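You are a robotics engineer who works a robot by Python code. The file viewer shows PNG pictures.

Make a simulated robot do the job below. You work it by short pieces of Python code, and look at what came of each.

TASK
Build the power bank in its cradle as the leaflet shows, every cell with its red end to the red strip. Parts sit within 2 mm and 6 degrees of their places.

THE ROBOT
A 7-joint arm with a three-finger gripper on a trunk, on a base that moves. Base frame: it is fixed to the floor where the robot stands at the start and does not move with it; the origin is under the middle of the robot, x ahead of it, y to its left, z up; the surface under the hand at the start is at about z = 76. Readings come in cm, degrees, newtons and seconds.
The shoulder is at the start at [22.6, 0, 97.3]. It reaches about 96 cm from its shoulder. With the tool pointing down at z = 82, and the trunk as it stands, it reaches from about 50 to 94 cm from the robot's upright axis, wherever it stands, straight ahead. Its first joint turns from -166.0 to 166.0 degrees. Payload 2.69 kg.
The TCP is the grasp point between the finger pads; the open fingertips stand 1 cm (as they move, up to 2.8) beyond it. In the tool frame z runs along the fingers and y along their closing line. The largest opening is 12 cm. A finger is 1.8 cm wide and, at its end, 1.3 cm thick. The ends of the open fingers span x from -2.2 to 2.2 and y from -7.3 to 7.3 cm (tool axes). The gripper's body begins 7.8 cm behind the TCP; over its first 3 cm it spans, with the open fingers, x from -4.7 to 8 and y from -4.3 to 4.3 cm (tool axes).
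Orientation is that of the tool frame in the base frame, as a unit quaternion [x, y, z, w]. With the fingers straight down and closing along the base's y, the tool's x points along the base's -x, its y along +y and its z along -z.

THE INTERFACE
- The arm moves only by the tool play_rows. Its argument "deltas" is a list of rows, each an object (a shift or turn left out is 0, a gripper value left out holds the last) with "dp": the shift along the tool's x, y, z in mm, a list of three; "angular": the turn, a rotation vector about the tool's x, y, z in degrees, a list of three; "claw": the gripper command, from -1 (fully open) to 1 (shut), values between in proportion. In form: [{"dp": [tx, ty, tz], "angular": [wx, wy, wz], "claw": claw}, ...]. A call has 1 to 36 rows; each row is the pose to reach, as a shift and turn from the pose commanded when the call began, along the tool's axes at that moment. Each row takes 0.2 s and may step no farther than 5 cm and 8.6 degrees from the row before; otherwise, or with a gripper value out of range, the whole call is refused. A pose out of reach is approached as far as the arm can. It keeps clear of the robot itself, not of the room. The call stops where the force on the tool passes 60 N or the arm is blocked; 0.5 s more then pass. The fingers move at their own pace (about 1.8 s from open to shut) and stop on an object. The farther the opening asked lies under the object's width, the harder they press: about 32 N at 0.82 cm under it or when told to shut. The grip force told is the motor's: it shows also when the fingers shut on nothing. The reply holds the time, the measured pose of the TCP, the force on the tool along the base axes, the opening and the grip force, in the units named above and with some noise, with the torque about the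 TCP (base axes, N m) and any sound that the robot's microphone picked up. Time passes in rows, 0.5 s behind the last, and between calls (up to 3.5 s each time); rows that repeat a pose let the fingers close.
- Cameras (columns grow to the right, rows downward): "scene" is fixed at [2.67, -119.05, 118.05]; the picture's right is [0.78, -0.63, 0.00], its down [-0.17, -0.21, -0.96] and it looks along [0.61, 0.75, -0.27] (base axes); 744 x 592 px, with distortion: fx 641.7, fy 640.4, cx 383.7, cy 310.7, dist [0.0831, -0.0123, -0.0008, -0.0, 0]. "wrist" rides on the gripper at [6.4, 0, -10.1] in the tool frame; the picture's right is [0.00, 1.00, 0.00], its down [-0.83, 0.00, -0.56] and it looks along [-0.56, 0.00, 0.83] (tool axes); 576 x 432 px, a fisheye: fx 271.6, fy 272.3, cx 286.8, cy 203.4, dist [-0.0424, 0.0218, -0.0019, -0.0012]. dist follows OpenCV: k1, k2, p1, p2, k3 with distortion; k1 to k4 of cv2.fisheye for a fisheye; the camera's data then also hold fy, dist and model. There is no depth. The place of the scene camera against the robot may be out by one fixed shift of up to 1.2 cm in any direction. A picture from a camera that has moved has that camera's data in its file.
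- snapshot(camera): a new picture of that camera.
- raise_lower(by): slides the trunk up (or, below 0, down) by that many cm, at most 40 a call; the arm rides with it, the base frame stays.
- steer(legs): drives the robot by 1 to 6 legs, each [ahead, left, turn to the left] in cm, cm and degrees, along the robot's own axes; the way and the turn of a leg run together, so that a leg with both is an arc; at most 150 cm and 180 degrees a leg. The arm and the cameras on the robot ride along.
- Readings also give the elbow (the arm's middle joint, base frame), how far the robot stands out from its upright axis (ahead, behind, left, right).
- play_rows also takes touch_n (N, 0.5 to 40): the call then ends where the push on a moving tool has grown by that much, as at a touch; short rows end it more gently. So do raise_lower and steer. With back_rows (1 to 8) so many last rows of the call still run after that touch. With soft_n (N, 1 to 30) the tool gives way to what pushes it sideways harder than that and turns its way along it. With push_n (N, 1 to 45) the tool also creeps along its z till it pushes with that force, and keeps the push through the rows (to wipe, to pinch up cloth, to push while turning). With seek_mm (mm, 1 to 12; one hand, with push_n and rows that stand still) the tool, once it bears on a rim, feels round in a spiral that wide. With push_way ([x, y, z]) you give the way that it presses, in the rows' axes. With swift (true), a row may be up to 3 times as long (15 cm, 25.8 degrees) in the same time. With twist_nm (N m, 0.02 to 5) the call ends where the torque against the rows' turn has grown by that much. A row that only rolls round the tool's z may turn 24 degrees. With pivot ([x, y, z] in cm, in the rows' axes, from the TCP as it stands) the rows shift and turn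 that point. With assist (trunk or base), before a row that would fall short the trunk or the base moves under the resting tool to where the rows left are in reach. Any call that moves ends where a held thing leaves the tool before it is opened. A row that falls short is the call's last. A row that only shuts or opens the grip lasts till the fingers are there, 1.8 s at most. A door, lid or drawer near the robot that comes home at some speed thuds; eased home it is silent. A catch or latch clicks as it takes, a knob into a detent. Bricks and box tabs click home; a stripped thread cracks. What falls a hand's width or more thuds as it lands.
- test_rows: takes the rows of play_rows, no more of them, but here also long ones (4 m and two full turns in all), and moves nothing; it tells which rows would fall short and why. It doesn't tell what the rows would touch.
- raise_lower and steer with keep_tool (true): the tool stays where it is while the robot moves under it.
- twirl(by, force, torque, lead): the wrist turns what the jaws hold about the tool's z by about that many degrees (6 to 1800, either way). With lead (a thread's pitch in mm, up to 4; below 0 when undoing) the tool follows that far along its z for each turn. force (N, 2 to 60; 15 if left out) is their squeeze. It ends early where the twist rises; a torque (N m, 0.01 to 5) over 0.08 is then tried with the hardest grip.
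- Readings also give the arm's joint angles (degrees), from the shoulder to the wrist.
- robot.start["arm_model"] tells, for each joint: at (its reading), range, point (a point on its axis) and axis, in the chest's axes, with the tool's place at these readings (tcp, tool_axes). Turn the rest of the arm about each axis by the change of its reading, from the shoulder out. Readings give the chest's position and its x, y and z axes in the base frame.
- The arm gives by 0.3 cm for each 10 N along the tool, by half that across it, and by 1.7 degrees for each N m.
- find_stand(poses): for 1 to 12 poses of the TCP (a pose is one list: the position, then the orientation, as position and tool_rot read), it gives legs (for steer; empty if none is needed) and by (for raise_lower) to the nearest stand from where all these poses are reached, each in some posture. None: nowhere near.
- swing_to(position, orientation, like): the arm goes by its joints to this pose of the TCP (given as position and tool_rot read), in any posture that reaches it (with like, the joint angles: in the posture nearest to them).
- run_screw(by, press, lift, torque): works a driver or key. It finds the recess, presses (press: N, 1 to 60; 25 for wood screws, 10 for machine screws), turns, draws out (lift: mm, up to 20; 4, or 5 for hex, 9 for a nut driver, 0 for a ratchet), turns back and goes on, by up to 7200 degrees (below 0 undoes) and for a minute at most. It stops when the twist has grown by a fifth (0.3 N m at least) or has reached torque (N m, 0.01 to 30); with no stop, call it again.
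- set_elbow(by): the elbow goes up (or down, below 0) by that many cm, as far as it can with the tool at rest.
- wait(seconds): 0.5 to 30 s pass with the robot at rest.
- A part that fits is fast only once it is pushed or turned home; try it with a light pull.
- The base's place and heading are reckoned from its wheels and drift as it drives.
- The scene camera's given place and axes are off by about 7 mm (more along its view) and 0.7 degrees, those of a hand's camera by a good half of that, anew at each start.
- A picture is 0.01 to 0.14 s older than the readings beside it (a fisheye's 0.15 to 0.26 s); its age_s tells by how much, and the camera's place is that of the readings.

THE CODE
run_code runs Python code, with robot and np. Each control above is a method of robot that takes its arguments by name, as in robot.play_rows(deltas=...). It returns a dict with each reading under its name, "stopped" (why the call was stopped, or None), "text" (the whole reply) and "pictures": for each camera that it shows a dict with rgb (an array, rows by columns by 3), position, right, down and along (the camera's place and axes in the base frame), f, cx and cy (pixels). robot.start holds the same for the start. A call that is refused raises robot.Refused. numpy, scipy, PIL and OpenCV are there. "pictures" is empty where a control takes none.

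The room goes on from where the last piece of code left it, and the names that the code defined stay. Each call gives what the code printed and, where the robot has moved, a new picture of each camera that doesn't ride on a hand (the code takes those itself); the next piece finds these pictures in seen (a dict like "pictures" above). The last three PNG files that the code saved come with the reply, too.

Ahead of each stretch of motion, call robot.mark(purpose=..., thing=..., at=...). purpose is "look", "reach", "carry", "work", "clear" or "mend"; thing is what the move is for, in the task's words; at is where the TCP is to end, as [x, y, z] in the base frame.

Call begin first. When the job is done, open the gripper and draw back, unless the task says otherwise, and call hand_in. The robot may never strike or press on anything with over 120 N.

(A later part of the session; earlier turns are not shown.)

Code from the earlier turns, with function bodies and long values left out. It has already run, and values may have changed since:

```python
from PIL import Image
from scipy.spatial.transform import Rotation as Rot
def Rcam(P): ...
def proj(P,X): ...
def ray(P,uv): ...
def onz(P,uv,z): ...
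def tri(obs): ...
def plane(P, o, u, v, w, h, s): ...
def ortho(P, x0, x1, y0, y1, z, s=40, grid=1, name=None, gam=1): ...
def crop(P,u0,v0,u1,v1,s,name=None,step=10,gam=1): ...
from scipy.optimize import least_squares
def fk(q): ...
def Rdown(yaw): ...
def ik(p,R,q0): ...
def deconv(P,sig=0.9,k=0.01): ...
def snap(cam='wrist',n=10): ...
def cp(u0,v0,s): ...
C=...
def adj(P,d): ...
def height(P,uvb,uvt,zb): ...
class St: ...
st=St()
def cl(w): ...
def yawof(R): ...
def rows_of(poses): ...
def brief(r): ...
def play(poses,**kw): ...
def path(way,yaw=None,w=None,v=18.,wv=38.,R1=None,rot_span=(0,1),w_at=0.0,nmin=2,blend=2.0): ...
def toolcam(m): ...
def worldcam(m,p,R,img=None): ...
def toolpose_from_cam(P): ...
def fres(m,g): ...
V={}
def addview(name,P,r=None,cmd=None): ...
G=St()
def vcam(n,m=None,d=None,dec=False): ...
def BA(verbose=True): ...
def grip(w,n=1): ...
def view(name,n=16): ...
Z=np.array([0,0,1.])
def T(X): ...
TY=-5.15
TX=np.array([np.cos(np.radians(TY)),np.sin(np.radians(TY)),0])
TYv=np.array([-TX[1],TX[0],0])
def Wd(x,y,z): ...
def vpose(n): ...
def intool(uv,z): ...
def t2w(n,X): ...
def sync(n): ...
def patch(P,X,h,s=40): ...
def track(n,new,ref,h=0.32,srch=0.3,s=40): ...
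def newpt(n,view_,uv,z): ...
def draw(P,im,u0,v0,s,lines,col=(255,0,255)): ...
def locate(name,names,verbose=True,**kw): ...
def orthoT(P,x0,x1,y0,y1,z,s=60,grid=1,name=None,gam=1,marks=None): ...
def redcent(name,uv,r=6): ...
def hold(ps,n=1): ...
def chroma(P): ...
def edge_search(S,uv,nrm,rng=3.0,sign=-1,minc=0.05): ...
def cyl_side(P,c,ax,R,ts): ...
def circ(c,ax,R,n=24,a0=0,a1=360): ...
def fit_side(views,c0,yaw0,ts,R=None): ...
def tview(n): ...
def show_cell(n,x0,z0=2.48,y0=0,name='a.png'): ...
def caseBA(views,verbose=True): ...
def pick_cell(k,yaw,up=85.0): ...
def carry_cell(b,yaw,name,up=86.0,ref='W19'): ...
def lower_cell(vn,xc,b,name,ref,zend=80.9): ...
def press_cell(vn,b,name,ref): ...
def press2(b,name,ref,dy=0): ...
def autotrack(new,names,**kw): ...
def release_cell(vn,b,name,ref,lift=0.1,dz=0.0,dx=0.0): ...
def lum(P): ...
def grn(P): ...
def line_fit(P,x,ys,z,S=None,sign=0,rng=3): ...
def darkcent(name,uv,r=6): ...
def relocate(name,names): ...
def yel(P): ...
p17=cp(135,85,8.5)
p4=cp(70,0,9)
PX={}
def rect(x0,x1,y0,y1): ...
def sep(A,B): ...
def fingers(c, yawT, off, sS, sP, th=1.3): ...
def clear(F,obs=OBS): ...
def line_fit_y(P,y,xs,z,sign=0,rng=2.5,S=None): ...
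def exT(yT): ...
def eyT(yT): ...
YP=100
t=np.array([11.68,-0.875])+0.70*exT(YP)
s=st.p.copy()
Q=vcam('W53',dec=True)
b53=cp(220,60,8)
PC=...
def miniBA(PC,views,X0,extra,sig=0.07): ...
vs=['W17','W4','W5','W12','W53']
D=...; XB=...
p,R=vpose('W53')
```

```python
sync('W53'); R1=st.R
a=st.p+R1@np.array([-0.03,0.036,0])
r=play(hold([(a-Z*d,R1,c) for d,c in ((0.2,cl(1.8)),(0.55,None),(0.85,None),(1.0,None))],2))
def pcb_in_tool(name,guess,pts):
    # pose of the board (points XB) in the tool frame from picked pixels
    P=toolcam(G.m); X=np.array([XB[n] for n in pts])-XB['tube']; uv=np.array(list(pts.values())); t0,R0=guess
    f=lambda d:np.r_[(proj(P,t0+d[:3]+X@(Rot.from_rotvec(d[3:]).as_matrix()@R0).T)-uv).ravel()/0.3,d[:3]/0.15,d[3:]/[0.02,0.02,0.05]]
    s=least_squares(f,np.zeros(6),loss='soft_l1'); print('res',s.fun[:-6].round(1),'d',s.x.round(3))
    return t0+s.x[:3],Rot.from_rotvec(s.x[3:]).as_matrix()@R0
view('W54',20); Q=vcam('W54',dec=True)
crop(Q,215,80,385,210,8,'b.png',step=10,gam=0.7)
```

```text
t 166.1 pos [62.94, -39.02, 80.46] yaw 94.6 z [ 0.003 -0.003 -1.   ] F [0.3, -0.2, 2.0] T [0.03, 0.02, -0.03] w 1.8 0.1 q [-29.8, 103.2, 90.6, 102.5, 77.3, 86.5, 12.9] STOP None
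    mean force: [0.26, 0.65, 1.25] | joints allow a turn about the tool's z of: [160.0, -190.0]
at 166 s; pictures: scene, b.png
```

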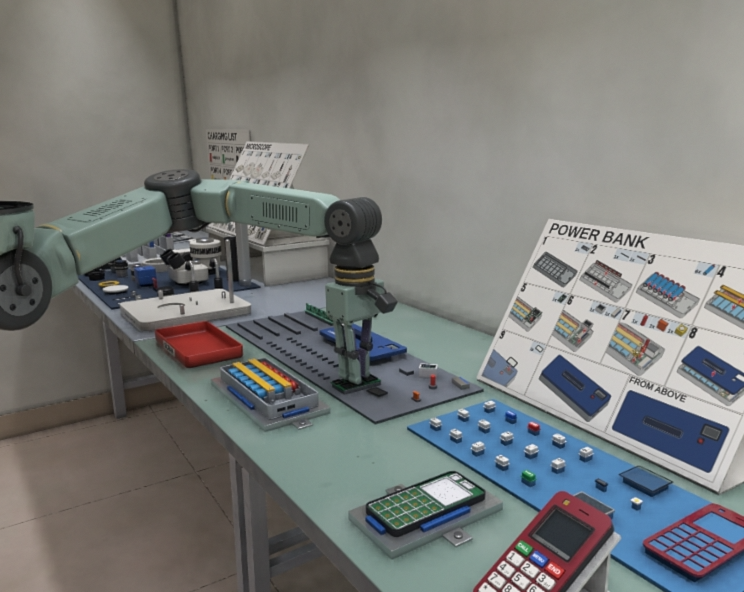

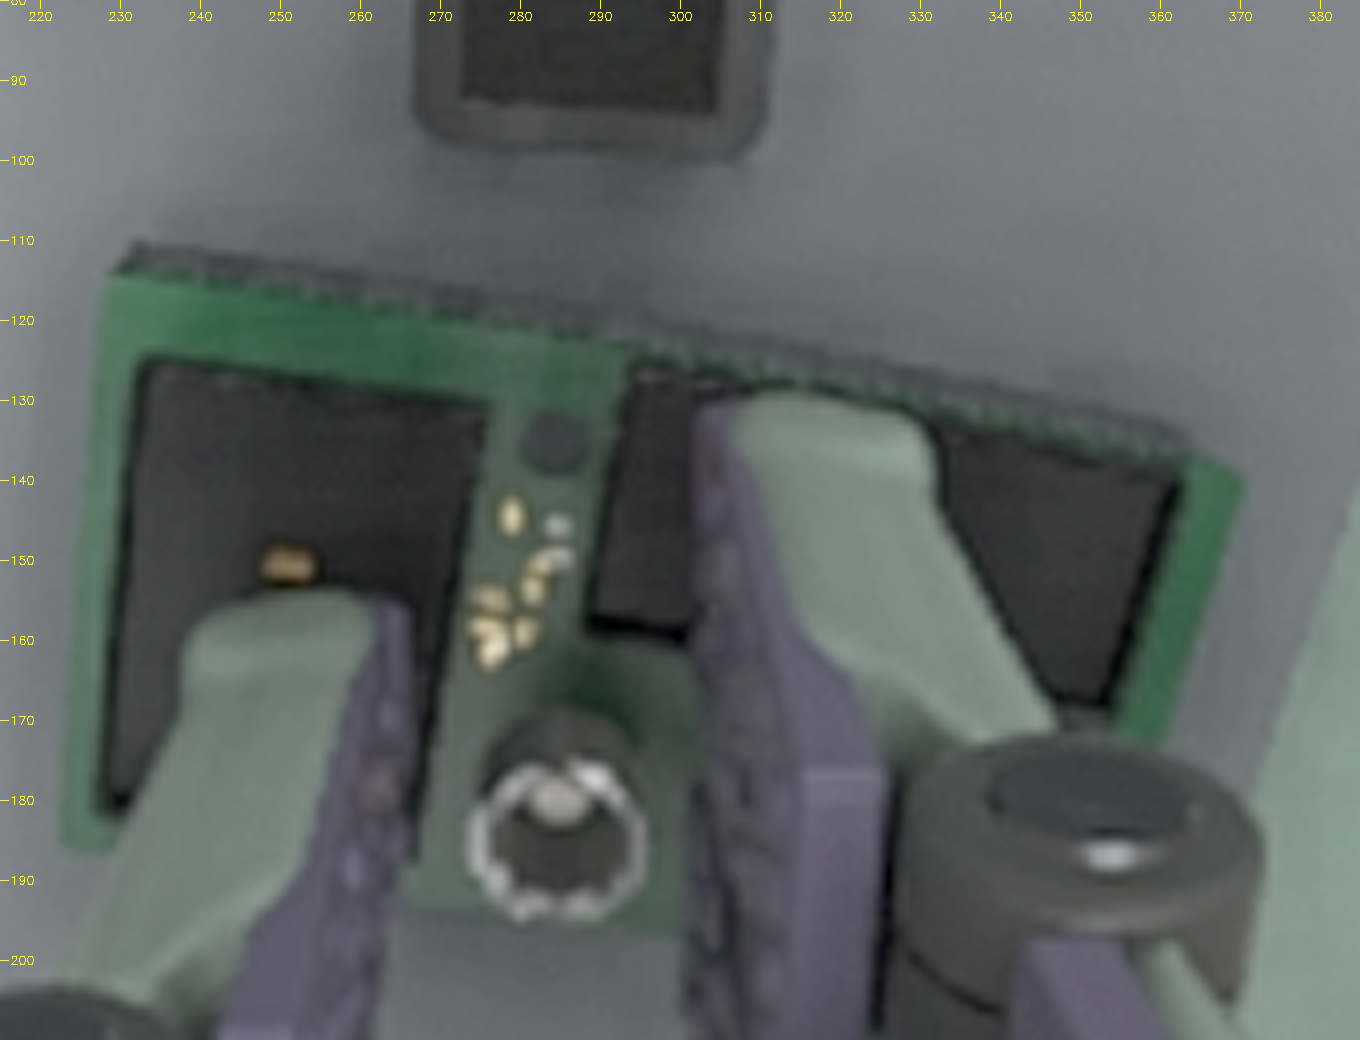

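```python
b54=cp(215,80,8)
p,R=vpose('W53'); g0=(R.T@(XB['tube']-p)+np.array([0.03,-0.036,-1.0]),R.T)
XB['c_pp']=XB['c_pm']+XB['c_mp']-XB['c_mm']; XB['d1']=XB['dsock']-0.32*TYv
tp,Rp=pcb_in_tool('W54',g0,{'c_mm':b54(1247,472),'c_pm':b54(104,277),'c_pp':b54(58,848),'h2':b54(554,444),'tube':b54(557,842)})
print(tp, T(t2w('W54',tp)), vpose('W54')[0])
```

```text
res [-0.5  0.  -0.3 -0.9  0.3 -0.1 -0.1 -0.1  0.6  1.5] d [-0.025  0.036  0.079 -0.008  0.002 -0.008]
[-0.71652755  0.03536159  2.49246805] [[11.611 -0.845 77.993]] [ 62.95308602 -39.05138452  80.48828902]
at 166 s; pictures: none, as the robot has not moved
```

```python
R1=st.R; a=st.p+0.09*Z+R1@np.array([-0.01,0.02,0])
r=play([(a,R1,None),(a,R1,None),(a,R1,1.0)])
view('W55',12)
if 0.9<r['gripper_width']<1.4:
    t=np.array([-1.95,-3.16])+0.71*exT(YP)
    robot.mark(purpose='carry',thing='circuit board',at=[float(v) for v in Wd(t[0],t[1],80.95)])
    s=st.p.copy(); s[2]=85
    r=play(hold(path([s,Wd(t[0],t[1],85),Wd(t[0],t[1],83.2)],blend=2,v=10),2))
    view('W56',20); Q=vcam('W56',dec=True)
    crop(Q,170,50,420,250,5.6,'a.png',step=10,gam=0.75)
crop(vcam('W55',dec=True),215,80,385,210,5,'b.png',step=10,gam=0.7)
```

```text
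t 167.2 pos [62.93, -39.02, 80.46] yaw 94.6 z [ 0.003 -0.003 -1.   ] F [0.0, -0.5, 0.6] T [0.01, 0.0, 0.02] w 1.16 28.4 q [-29.8, 103.2, 90.6, 102.5, 77.3, 86.5, 12.9] STOP None
    mean force: [0.1, 0.16, 0.61] | joints allow a turn about the tool's z of: [160.0, -190.0]
t 170.1 pos [49.14, -40.17, 83.28] yaw 94.8 z [-0.006 -0.003 -1.   ] F [-0.1, 0.5, -0.1] T [0.0, 0.02, -0.01] w 1.16 32.3 q [-33.8, 108.3, 83.4, 124.7, 70.9, 84.8, -6.1] STOP None
    mean force: [-0.34, -0.32, -0.54] | joints allow a turn about the tool's z of: [180.0, -170.0]
at 170 s; pictures: scene, a.png, b.png
```

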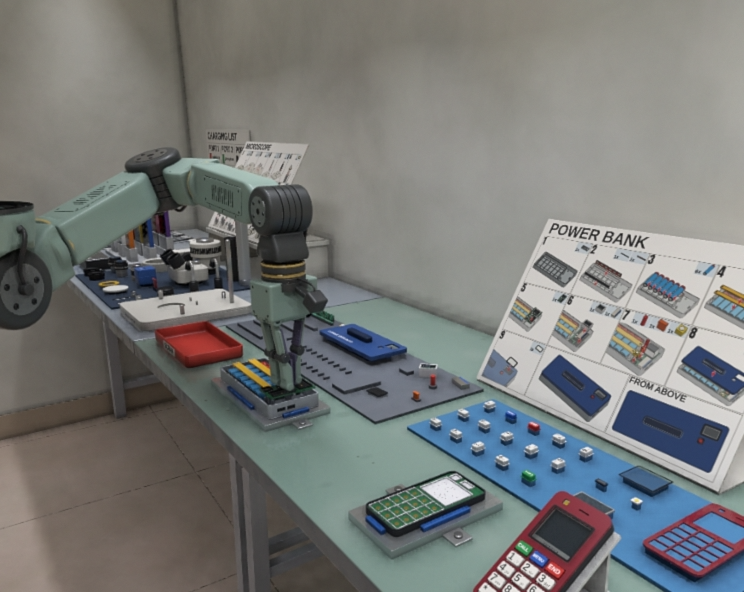

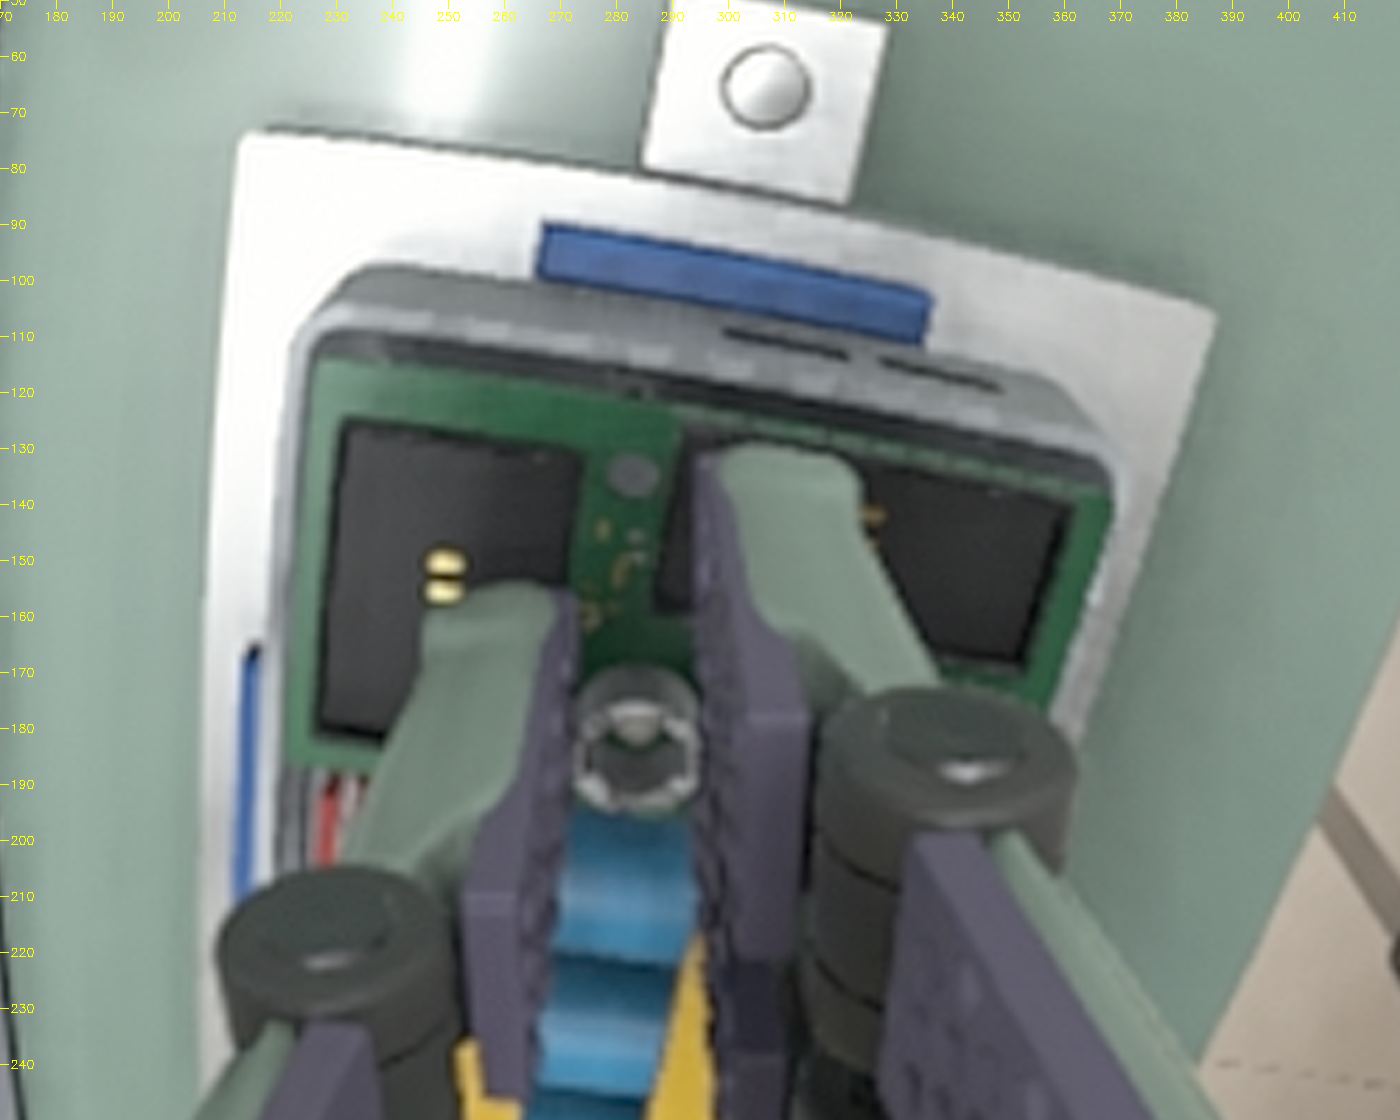

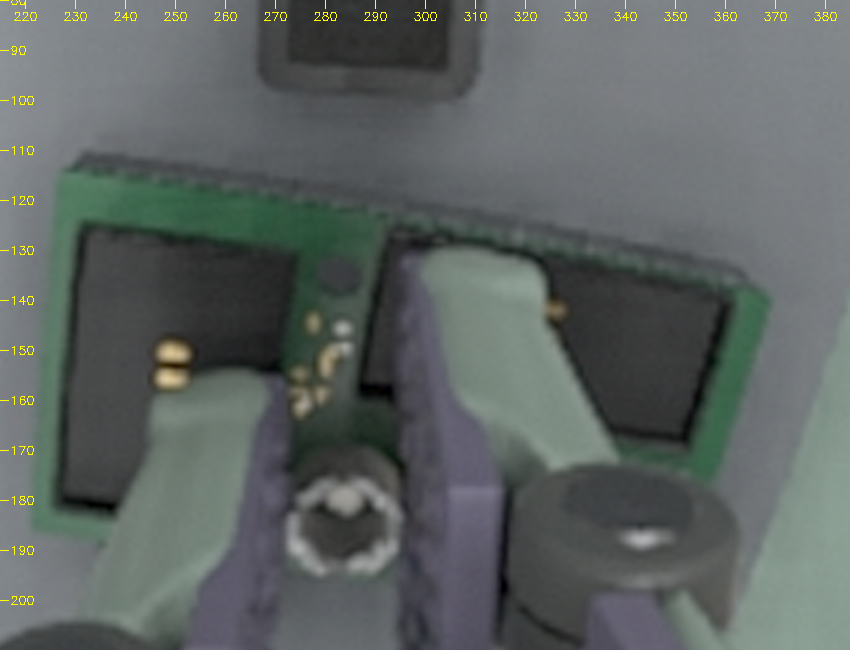

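```python
for n in ('W19','W31','W35','W24','W39','W45','W49','W52','W12','W5'):
    P=vcam(n); out=[]
    for x,sg in ((-6.22,-1),(1.70,1)):
        try: out.append(line_fit(P,x,np.linspace(-5.3,-2,12),79.0,sign=sg,rng=2.5))
        except Exception as e: out.append('-')
    print(n,T(P['position'])[0].round(1),out)
Q=vcam('W56',dec=True)
def rr(x0,x1,y0,y1,z): return [Wd(x0,y1,z),Wd(x0,y0,z),Wd(x1,y0,z),Wd(x1,y1,z)]
im=crop(Q,195,85,385,255,7,gam=0.75)
draw(Q,im,195,85,7,[rr(-6.22,1.70,-6.385,3,79.0),rr(-6.44,1.92,-6.6,3,79.0),[Wd(-1.5,-1.8,79.31),Wd(-1.5,6,79.31)],[Wd(-3.09,-1.8,79.31),Wd(-3.09,6,79.31)]])
Image.fromarray(im).save('a.png')
```

```text
W19 [-8.7  2.3 92.4] ['x(0)=-6.248 x(11)=-6.329 slope -0.42 deg n=12 sd 0.009', 'x(0)=1.564 x(11)=1.150 slope -2.16 deg n=11 sd 0.047']
W31 [-8.6  0.2 92.5] ['x(0)=-6.232 x(11)=-6.281 slope -0.25 deg n=12 sd 0.008', 'x(0)=1.440 x(11)=0.470 slope -5.05 deg n=4 sd 0.017']
W35 [-8.8  4.4 92.6] ['x(0)=-6.239 x(11)=-6.319 slope -0.42 deg n=12 sd 0.005', 'x(0)=1.709 x(11)=1.734 slope 0.13 deg n=12 sd 0.004']
W24 [ 4.2  6.3 92.5] ['x(0)=-6.228 x(11)=-6.254 slope -0.14 deg n=12 sd 0.004', 'x(0)=1.745 x(11)=1.835 slope 0.47 deg n=12 sd 0.004']
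W39 [ 4.1  8.3 92.3] ['x(0)=-6.205 x(11)=-6.226 slope -0.11 deg n=12 sd 0.004', 'x(0)=1.765 x(11)=1.876 slope 0.58 deg n=12 sd 0.004']
W45 [-1.1 -1.1 92.2] ['x(0)=-6.255 x(11)=-6.311 slope -0.30 deg n=12 sd 0.004', 'x(0)=1.708 x(11)=1.735 slope 0.14 deg n=12 sd 0.003']
W49 [-3.9 -1.  92.6] ['x(0)=-6.253 x(11)=-6.320 slope -0.35 deg n=12 sd 0.002', 'x(0)=1.746 x(11)=1.794 slope 0.25 deg n=12 sd 0.004']
W52 [-1.  -0.9 91.6] ['x(0)=-6.276 x(11)=-6.346 slope -0.37 deg n=12 sd 0.004', 'x(0)=1.717 x(11)=1.742 slope 0.13 deg n=12 sd 0.002']
W12 [-5.8 -1.  91.5] ['x(0)=-6.248 x(11)=-6.306 slope -0.30 deg n=12 sd 0.003', 'x(0)=1.783 x(11)=1.825 slope 0.22 deg n=12 sd 0.005']
W5 [ 1.  -0.9 91.6] ['x(0)=-6.303 x(11)=-6.380 slope -0.40 deg n=12 sd 0.007', 'x(0)=1.727 x(11)=1.697 slope -0.15 deg n=12 sd 0.004']
at 170 s; pictures: a.png
```

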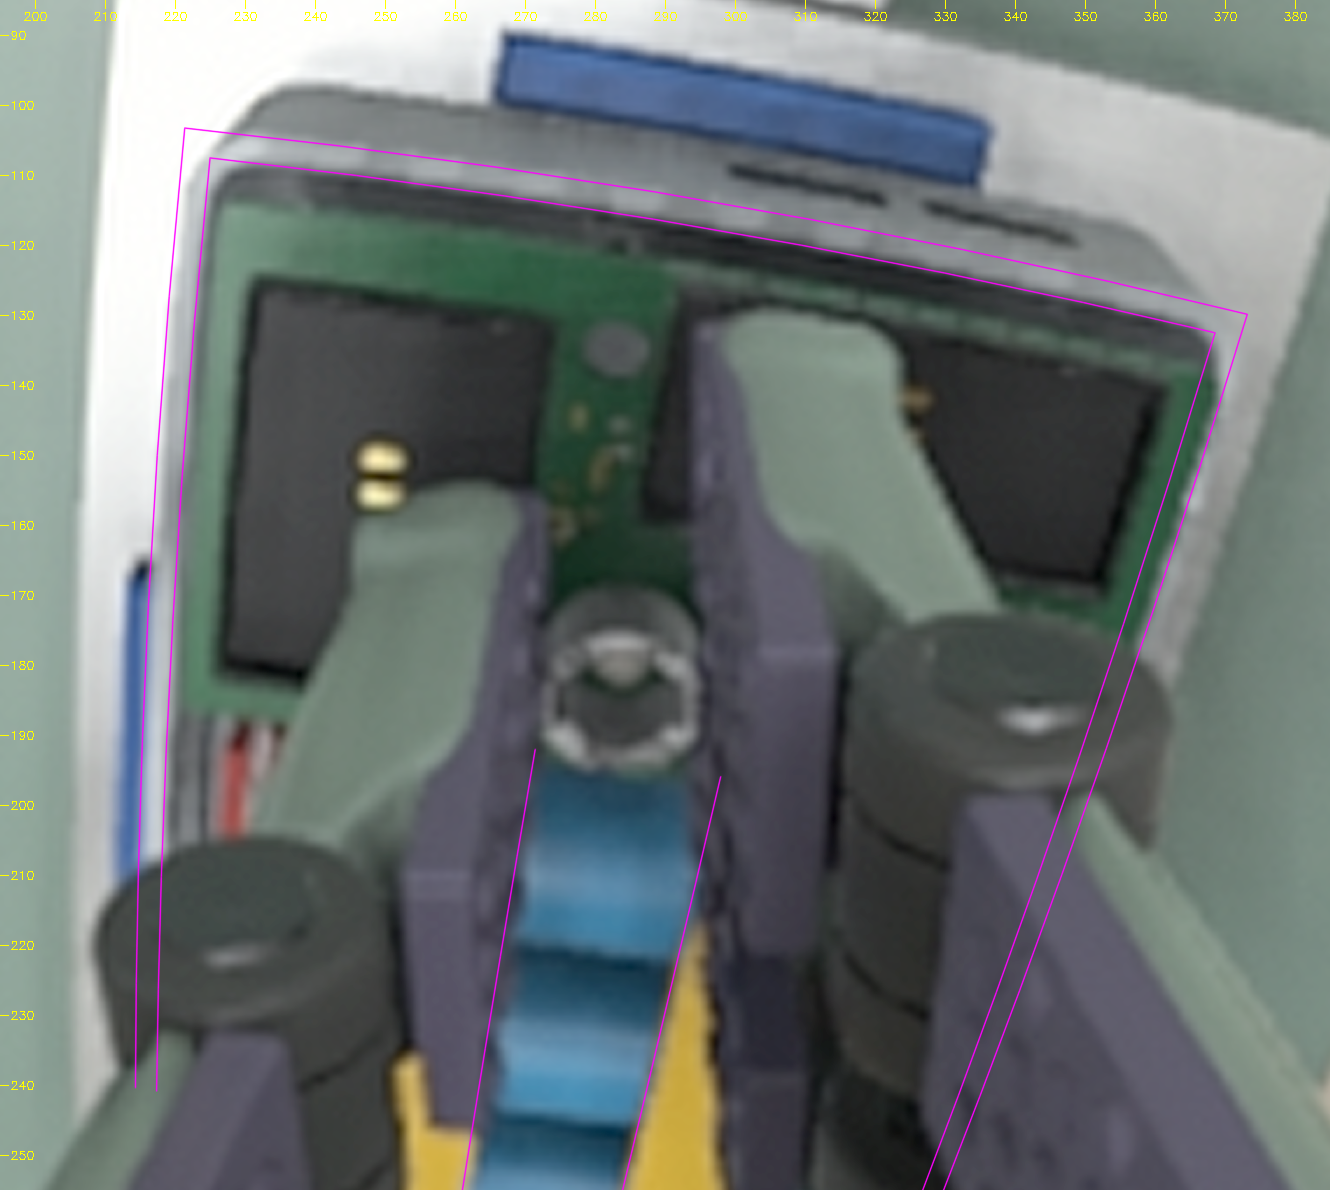

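```python
def edge_locate(name,lines,pts=(),verbose=True,sig=0.1):
    # lines: (A,B in T xyz, normal T xy, scalar fn, sign, n)
    for it in range(3):
        P=vcam(name); obs=[]
        for A,B,nr,fn,sg,n in lines:
            X=np.array([Wd(*x) for x in np.linspace(A,B,n)]); uv=proj(P,X)
            tg=proj(P,X+0.01*(Wd(*B)-Wd(*A)))-uv; tg/=np.linalg.norm(tg,axis=1)[:,None]; nn=np.stack([-tg[:,1],tg[:,0]],1)
            o=proj(P,X+0.01*(nr[0]*TX+nr[1]*TYv))-uv; nn*=np.sign((nn*o).sum(1))[:,None]
            q,ok=edge_search(fn(P),uv,nn,3 if it==0 else 1.6,sg,1.5); obs.append((X[ok],q[ok],nn[ok]))
        def f(d):
            Pd=vcam(name,None,d)
            return np.concatenate([((proj(Pd,X)-q)*nn).sum(1)/0.35/np.sqrt(max(len(X),4)/4) for X,q,nn in obs if len(X)]+[(proj(Pd,X)[0]-uv)/0.3 for X,uv in pts]+[d[:3]/sig,d[3:]/0.002])
        s=least_squares(f,V[name]['d'],loss='soft_l1'); V[name]['d']=s.x
    P=vcam(name); p,R=vpose(name)
    if verbose: print(name,[(len(X),float((((proj(P,X)-q)*nn).sum(1)).mean().round(2))) for X,q,nn in obs if len(X)],'T',T(p)[0],'yaw %.2f'%yawof(R),'z',R[:,2].round(4),'d',s.x[:3].round(2))
for n in ('W45','W49','W12','W24'): print(line_fit(vcam(n),1.95,np.linspace(-5.3,-2.5,12),79.0,sign=0,rng=2))
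L56=[((-5.5,-6.385,79),(-2.3,-6.385,79),(0,1),lum,-1,10),((-2.3,-6.385,79),(1,-6.385,79),(0,1),lum,-1,10),
((1.72,-1.2,79),(1.72,0.2,79),(1,0),lum,1,6),((1.94,-5.7,79),(1.94,-3.6,79),(1,0),lum,1,8),
((-3.05,1.0,79.31),(-3.05,3.6,79.31),(1,0),yel,-1,8),((-1.465,2.9,79.31),(-1.465,4.2,79.31),(1,0),yel,1,6)]
edge_locate('W56',L56)
a56=cp(195,85,7)
tp,Rp=pcb_in_tool('W56',(tp,Rp),{'c_mm':a56(1218,372),'c_pm':a56(220,203),'c_pp':a56(179,712),'h2':a56(615,349),'tube':a56(620,703),'dsock':a56(381,494)})
print(tp,Rot.from_matrix(Rp@vpose('W53')[1]).as_rotvec(degrees=True))
def pcbT(vn,tp,Rp): return {n:T(t2w(vn,tp+Rp@(XB[n]-XB['tube'])))[0] for n in('h1','h2','tube','c_mm','c_pm','c_pp','c_mp')}
print(pcbT('W56',tp,Rp))
```

```text
x(0)=1.924 x(11)=2.045 slope 0.63 deg n=12 sd 0.006
x(0)=1.935 x(11)=1.945 slope 0.06 deg n=12 sd 0.006
x(0)=1.992 x(11)=2.030 slope 0.20 deg n=12 sd 0.006
x(0)=1.867 x(11)=1.618 slope -1.30 deg n=11 sd 0.026
W56 [(10, 0.03), (10, -0.02), (5, -0.19), (8, 0.12), (8, 0.02), (6, 0.05)] T [-1.823 -3.859 83.232] yaw 94.83 z [-0.0062 -0.0043 -1.    ] d [ 0.07  0.03 -0.06]
res [ 0.2 -0.1  0.2 -0.   0.3 -0.7 -0.1  0.4  0.4 -0.2 -1.9  0.6] d [ 0.039 -0.058 -0.035  0.017 -0.019  0.002]
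[-0.67725694 -0.02281263  2.45782346] [ 0.53859509 -0.99146017 -0.38253173]
{'h1': array([-3.884, -2.504, 79.919]), 'h2': array([-1.479, -5.573, 79.859]), 'tube': array([-1.932, -3.2  , 80.771]), 'c_mm': array([-5.927, -6.301, 79.853]), 'c_pm': array([ 1.483, -6.264, 79.841]), 'c_pp': array([ 1.483, -2.06 , 79.919]), 'c_mp': array([-5.928, -2.096, 79.931])}
at 170 s; pictures: none, as the robot has not moved
```

```python
sync('W56'); R1=st.R
a=st.p-0.005*TX+0.03*TYv
r=play([(a-Z*d,R1,None) for d in (0.15,0.45,0.75,1.0,1.2,1.4,1.6,1.8,1.95,2.1,2.25,2.35)],touch_n=3)
view('W57',20); edge_locate('W57',L56); Q=vcam('W57',dec=True)
print(pcbT('W57',tp,Rp))
crop(Q,195,85,385,255,6,'a.png',gam=0.75)
S3=snap('scene',16); crop(deconv(S3,0.7,0.015),225,350,330,425,9,'b.png',gam=0.8)
```

```text
t 172.7 pos [49.22, -40.03, 80.96] yaw 94.8 z [-0.006 -0.003 -1.   ] F [0.3, 0.3, -0.2] T [0.01, -0.01, -0.02] w 1.16 31.9 q [-33.4, 107.0, 86.4, 125.6, 73.7, 82.9, -6.7] STOP None
    joints allow a turn about the tool's z of: [180.0, -170.0]
W57 [(10, 0.19), (10, -0.08), (2, -0.7), (8, 0.09), (8, -0.09), (6, 0.1)] T [-1.811 -3.789 81.062] yaw 94.83 z [-0.0065 -0.0034 -1.    ] d [-0.01 -0.07  0.05]
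{'h1': array([-3.873, -2.431, 77.751]), 'h2': array([-1.468, -5.5  , 77.688]), 'tube': array([-1.921, -3.127, 78.602]), 'c_mm': array([-5.917, -6.227, 77.683]), 'c_pm': array([ 1.494, -6.191, 77.668]), 'c_pp': array([ 1.493, -1.987, 77.749]), 'c_mp': array([-5.917, -2.023, 77.764])}
at 173 s; pictures: scene, a.png, b.png
```

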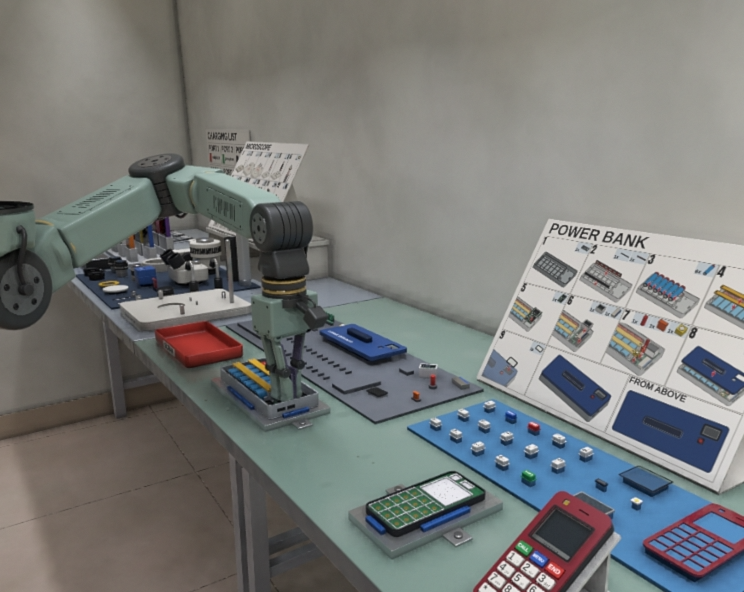

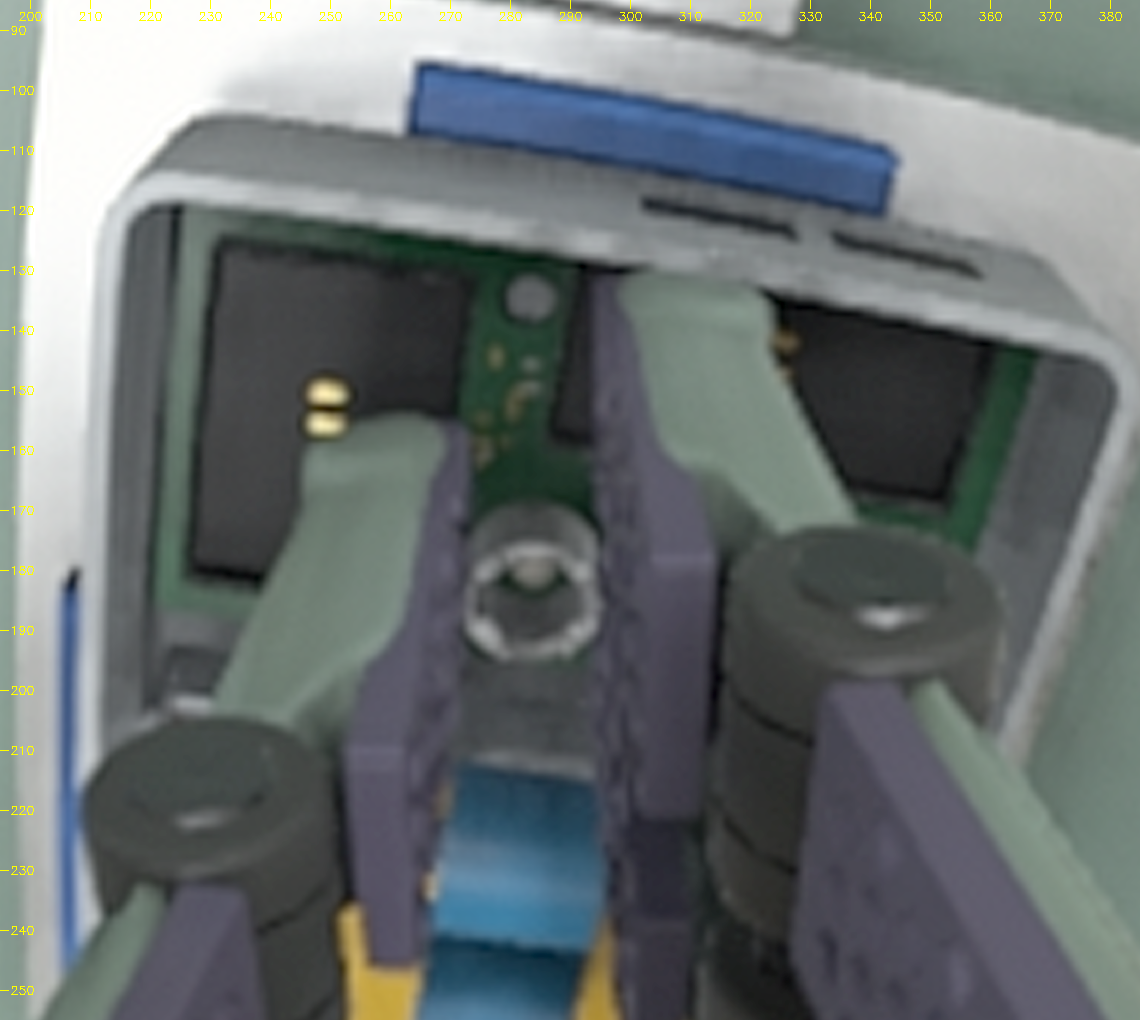

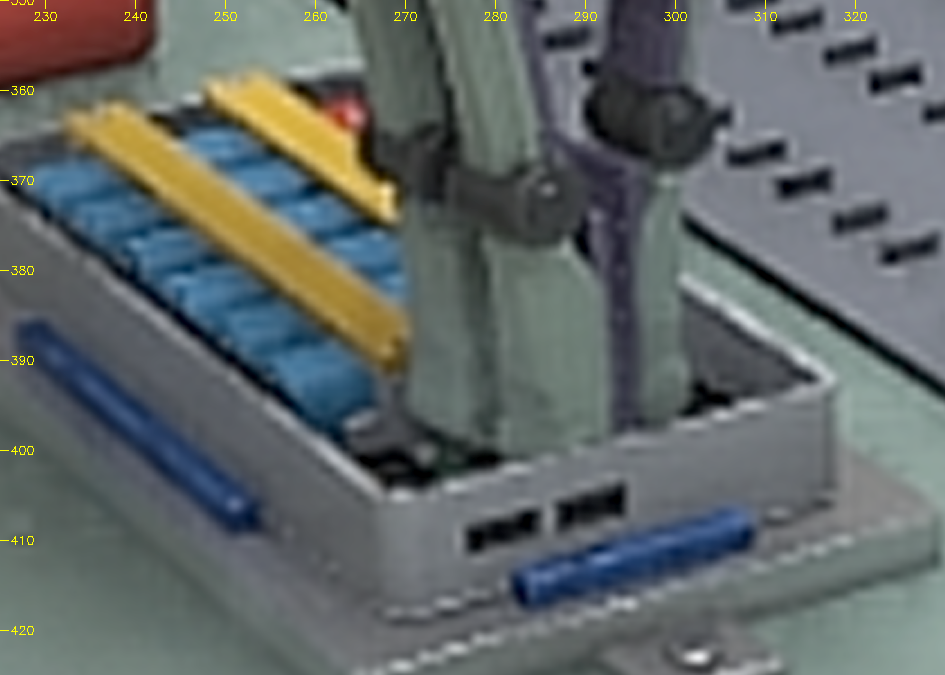

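```python
R1=st.R; a=st.p-0.02*TYv
robot.mark(purpose='work',thing='circuit board',at=[float(v) for v in a-0.15*Z])
r=play([(a-Z*d,R1,None) for d in (0.12,0.25,0.4,0.55,0.68,0.78)],touch_n=18)
view('W58',20); edge_locate('W58',L56); Q=vcam('W58',dec=True)
print(pcbT('W58',tp,Rp))
crop(Q,195,85,385,255,6,'a.png',gam=0.75)
```

```text
t 174.6 pos [49.29, -40.12, 80.79] yaw 94.8 z [-0.004 -0.002 -1.   ] F [0.0, 0.7, 3.3] T [0.02, -0.09, -0.02] w 1.16 31.6 q [-33.3, 106.9, 86.6, 125.7, 73.9, 82.8, -6.8] STOP stopped in row 6: the force on the tool changed by as much as was asked; the commanded pose now lies on the row's line, as far along as the tool got
    joints allow a turn about the tool's z of: [180.0, -170.0] | stopped in row 6: the force on the tool changed by as much as was asked; the commanded pose now lies on the row's line, as far along as the tool got
W58 [(9, 0.15), (10, -0.08), (3, -0.34), (8, 0.07), (8, -0.04), (6, 0.11)] T [-1.816 -3.828 80.786] yaw 94.86 z [-0.0049 -0.003  -1.    ] d [ 0.03  0.01 -0.03]
{'h1': array([-3.874, -2.47 , 77.473]), 'h2': array([-1.467, -5.537, 77.412]), 'tube': array([-1.923, -3.166, 78.327]), 'c_mm': array([-5.915, -6.268, 77.399]), 'c_pm': array([ 1.495, -6.227, 77.396]), 'c_pp': array([ 1.492, -2.023, 77.48 ]), 'c_mp': array([-5.918, -2.063, 77.483])}
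at 175 s; pictures: scene, a.png
```

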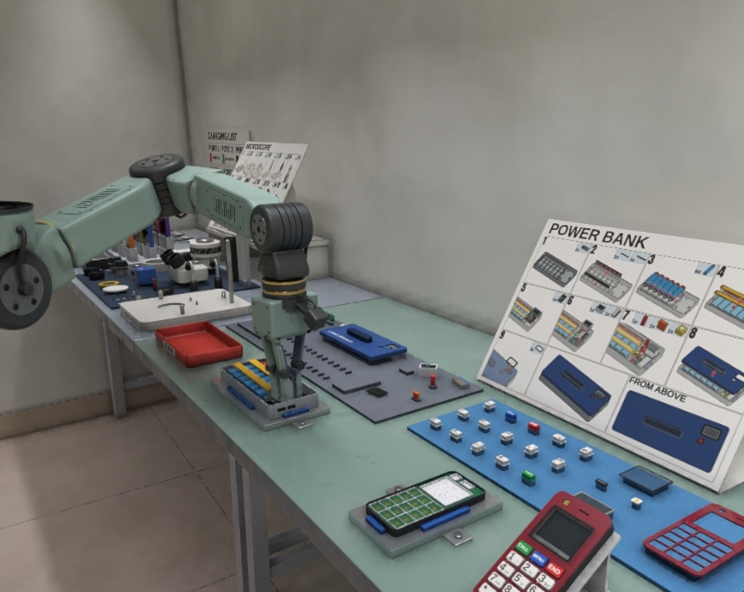

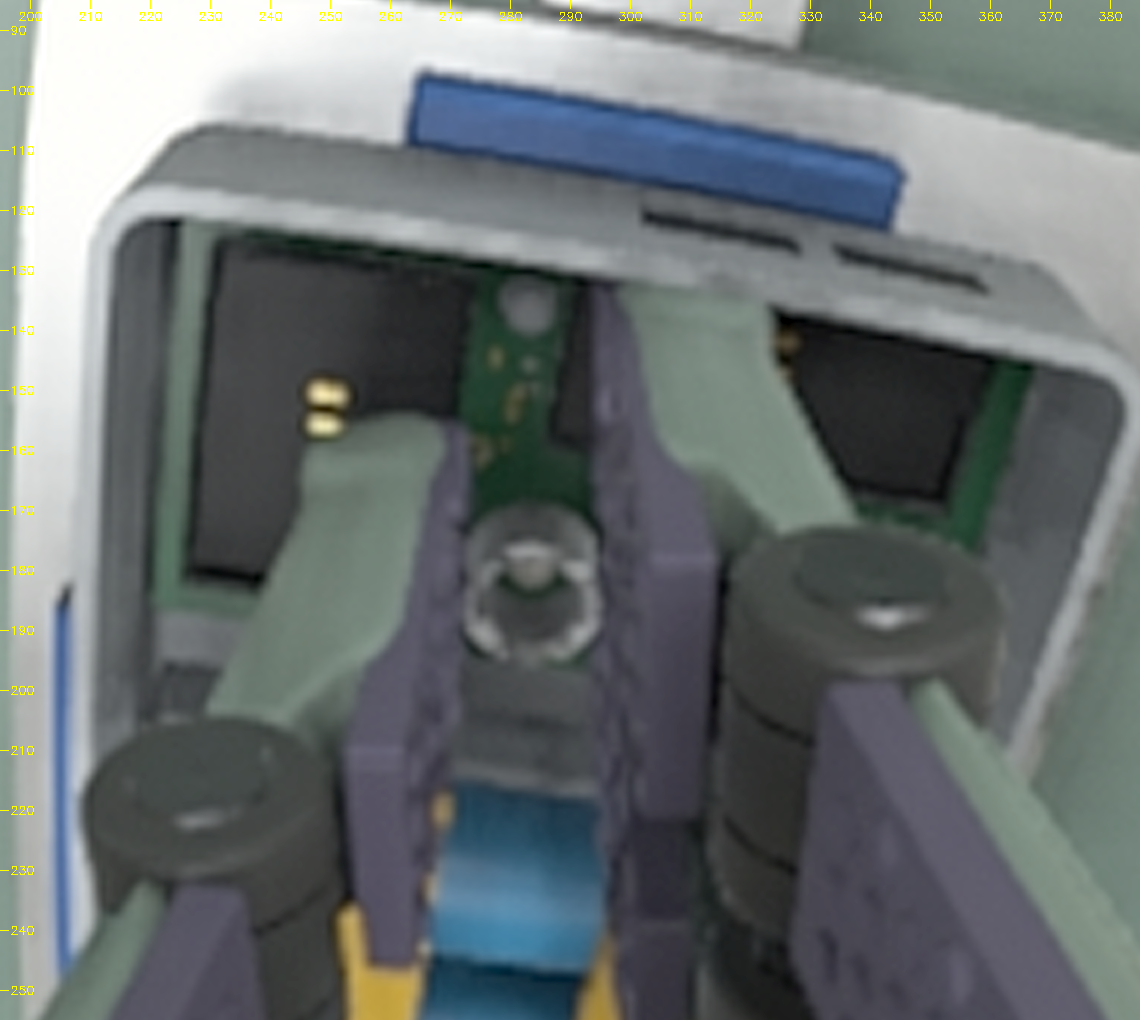

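```python
A=orthoT(vcam('W17',dec=True),10,30,-17,0,76.9,s=42,gam=0.7)
B=orthoT(vcam('W0',dec=True),10,30,-17,0,76.9,s=42,gam=0.7)
Image.fromarray(np.hstack([A,B])).save('a.png')
crop(vcam('W17',dec=True),85,190,205,315,8,'b.png',gam=0.7)
crop(vcam('S',dec=True),395,355,480,408,16,'c.png',gam=0.8,step=5)
```

```text
at 175 s; pictures: a.png, b.png, c.png
```

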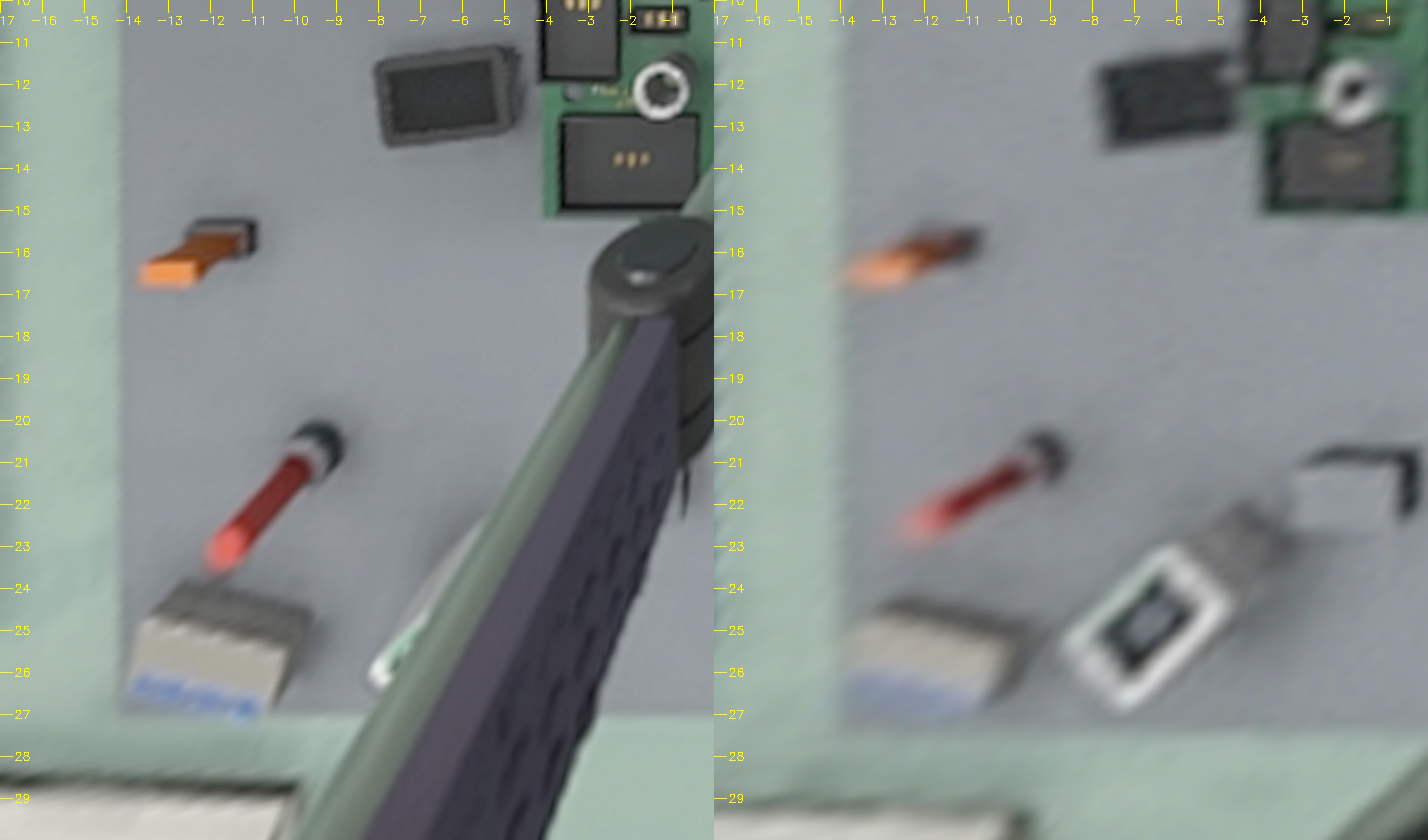

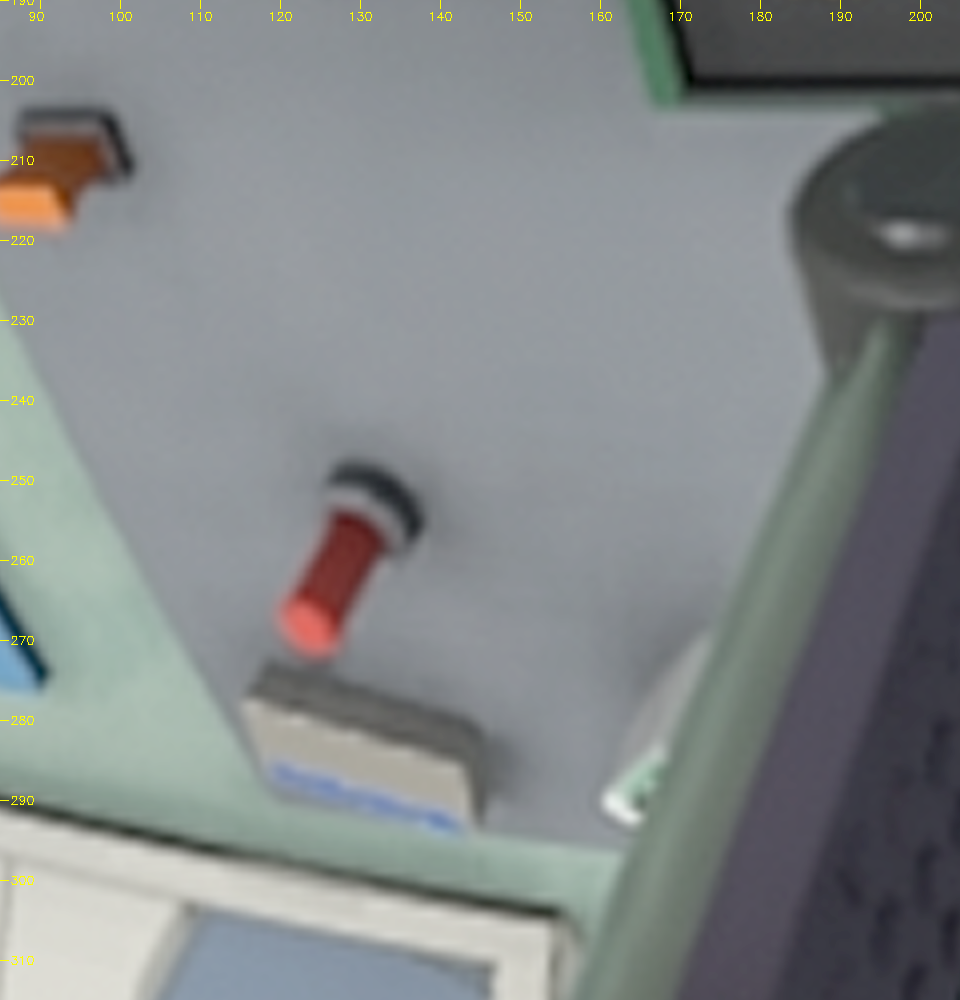

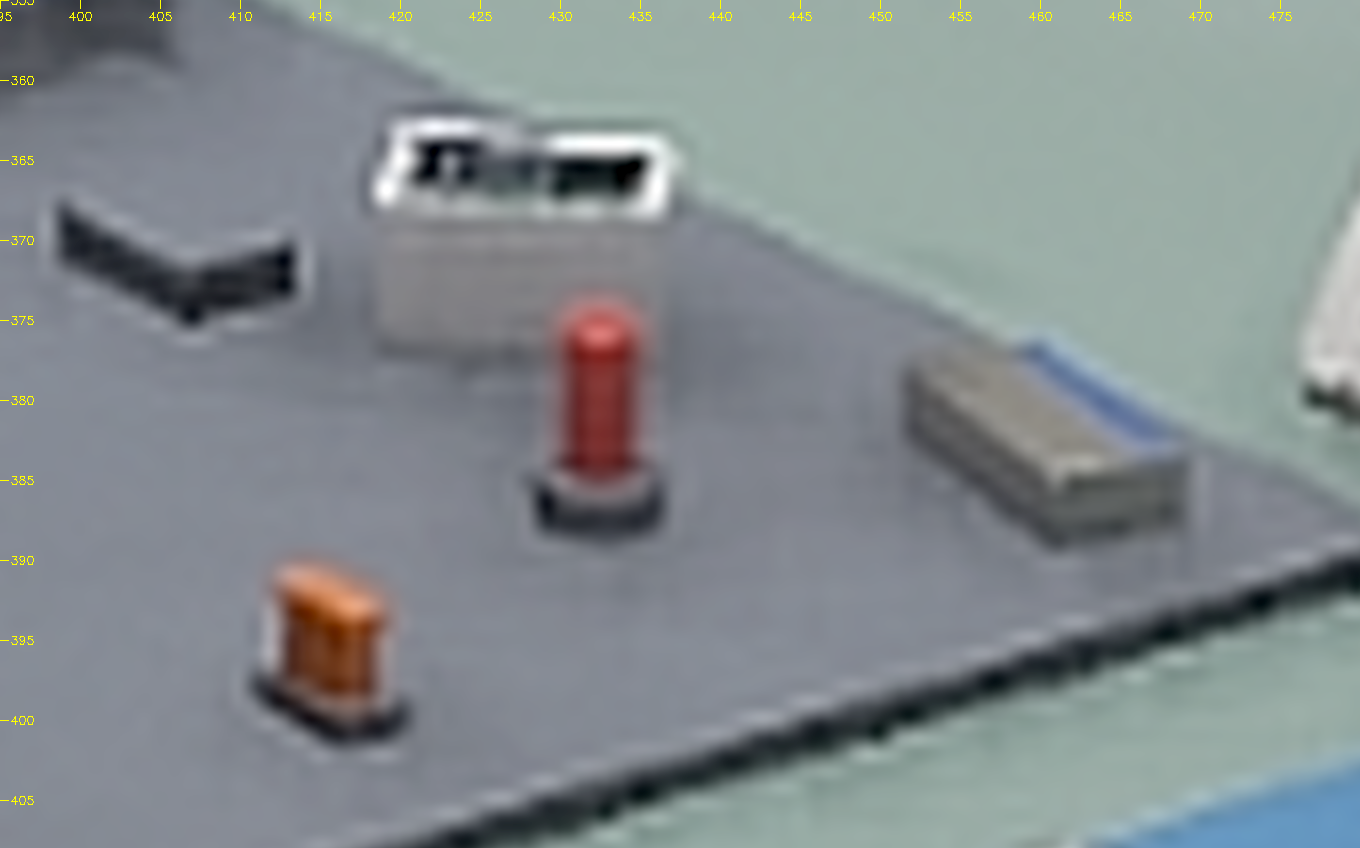

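```python
sync('W58'); R1=st.R; a=st.p+0.08*Z; st.p=st.p-0.08*Z
robot.mark(purpose='clear',thing='circuit board',at=[float(v) for v in a+2.2*Z])
r=play([(a,R1,None),(a,R1,cl(1.55))]+[(a+Z*d,R1,None) for d in (0.3,0.7,1.1,1.5,1.9)],touch_n=4)
if not r['stopped']:
    robot.mark(purpose='reach',thing='USB block',at=[float(v) for v in Wd(26,-12,79.5)])
    s=st.p.copy(); s[2]=85
    ps=hold(path([s,Wd(26,-12,85),Wd(26,-12,81.3)],yaw=TY+77,R1=Rdown(TY+77),w=2.7,w_at=0.1,rot_span=(0.1,0.85),blend=2,v=15),2)
    print(robot.test_rows(deltas=rows_of(ps))['text'])
    r=play(ps)
    view('W59',20); Q=vcam('W59',dec=True)
    crop(Q,130,40,520,300,3.6,'a.png',step=20,gam=0.8)
```

```text
t 176.6 pos [49.24, -40.12, 82.78] yaw 94.8 z [-0.004 -0.002 -1.   ] F [-0.1, -0.1, -0.3] T [0.0, 0.0, -0.02] w 1.57 0.1 q [-33.7, 108.2, 83.9, 124.9, 71.4, 84.3, -6.2] STOP None
    joints allow a turn about the tool's z of: [180.0, -170.0]
every row is in reach
t 180.0 pos [76.23, -50.8, 81.37] yaw 71.9 z [ 0.002  0.004 -1.   ] F [0.6, -0.7, 0.4] T [0.01, 0.01, -0.02] w 2.65 0.0 q [0.7, 99.4, 94.3, 52.8, 80.2, 92.5, 54.6] STOP None
    mean force: [-0.33, -0.3, -0.19] | joints allow a turn about the tool's z of: [110.0, -230.0]
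at 180 s; pictures: scene, a.png
```

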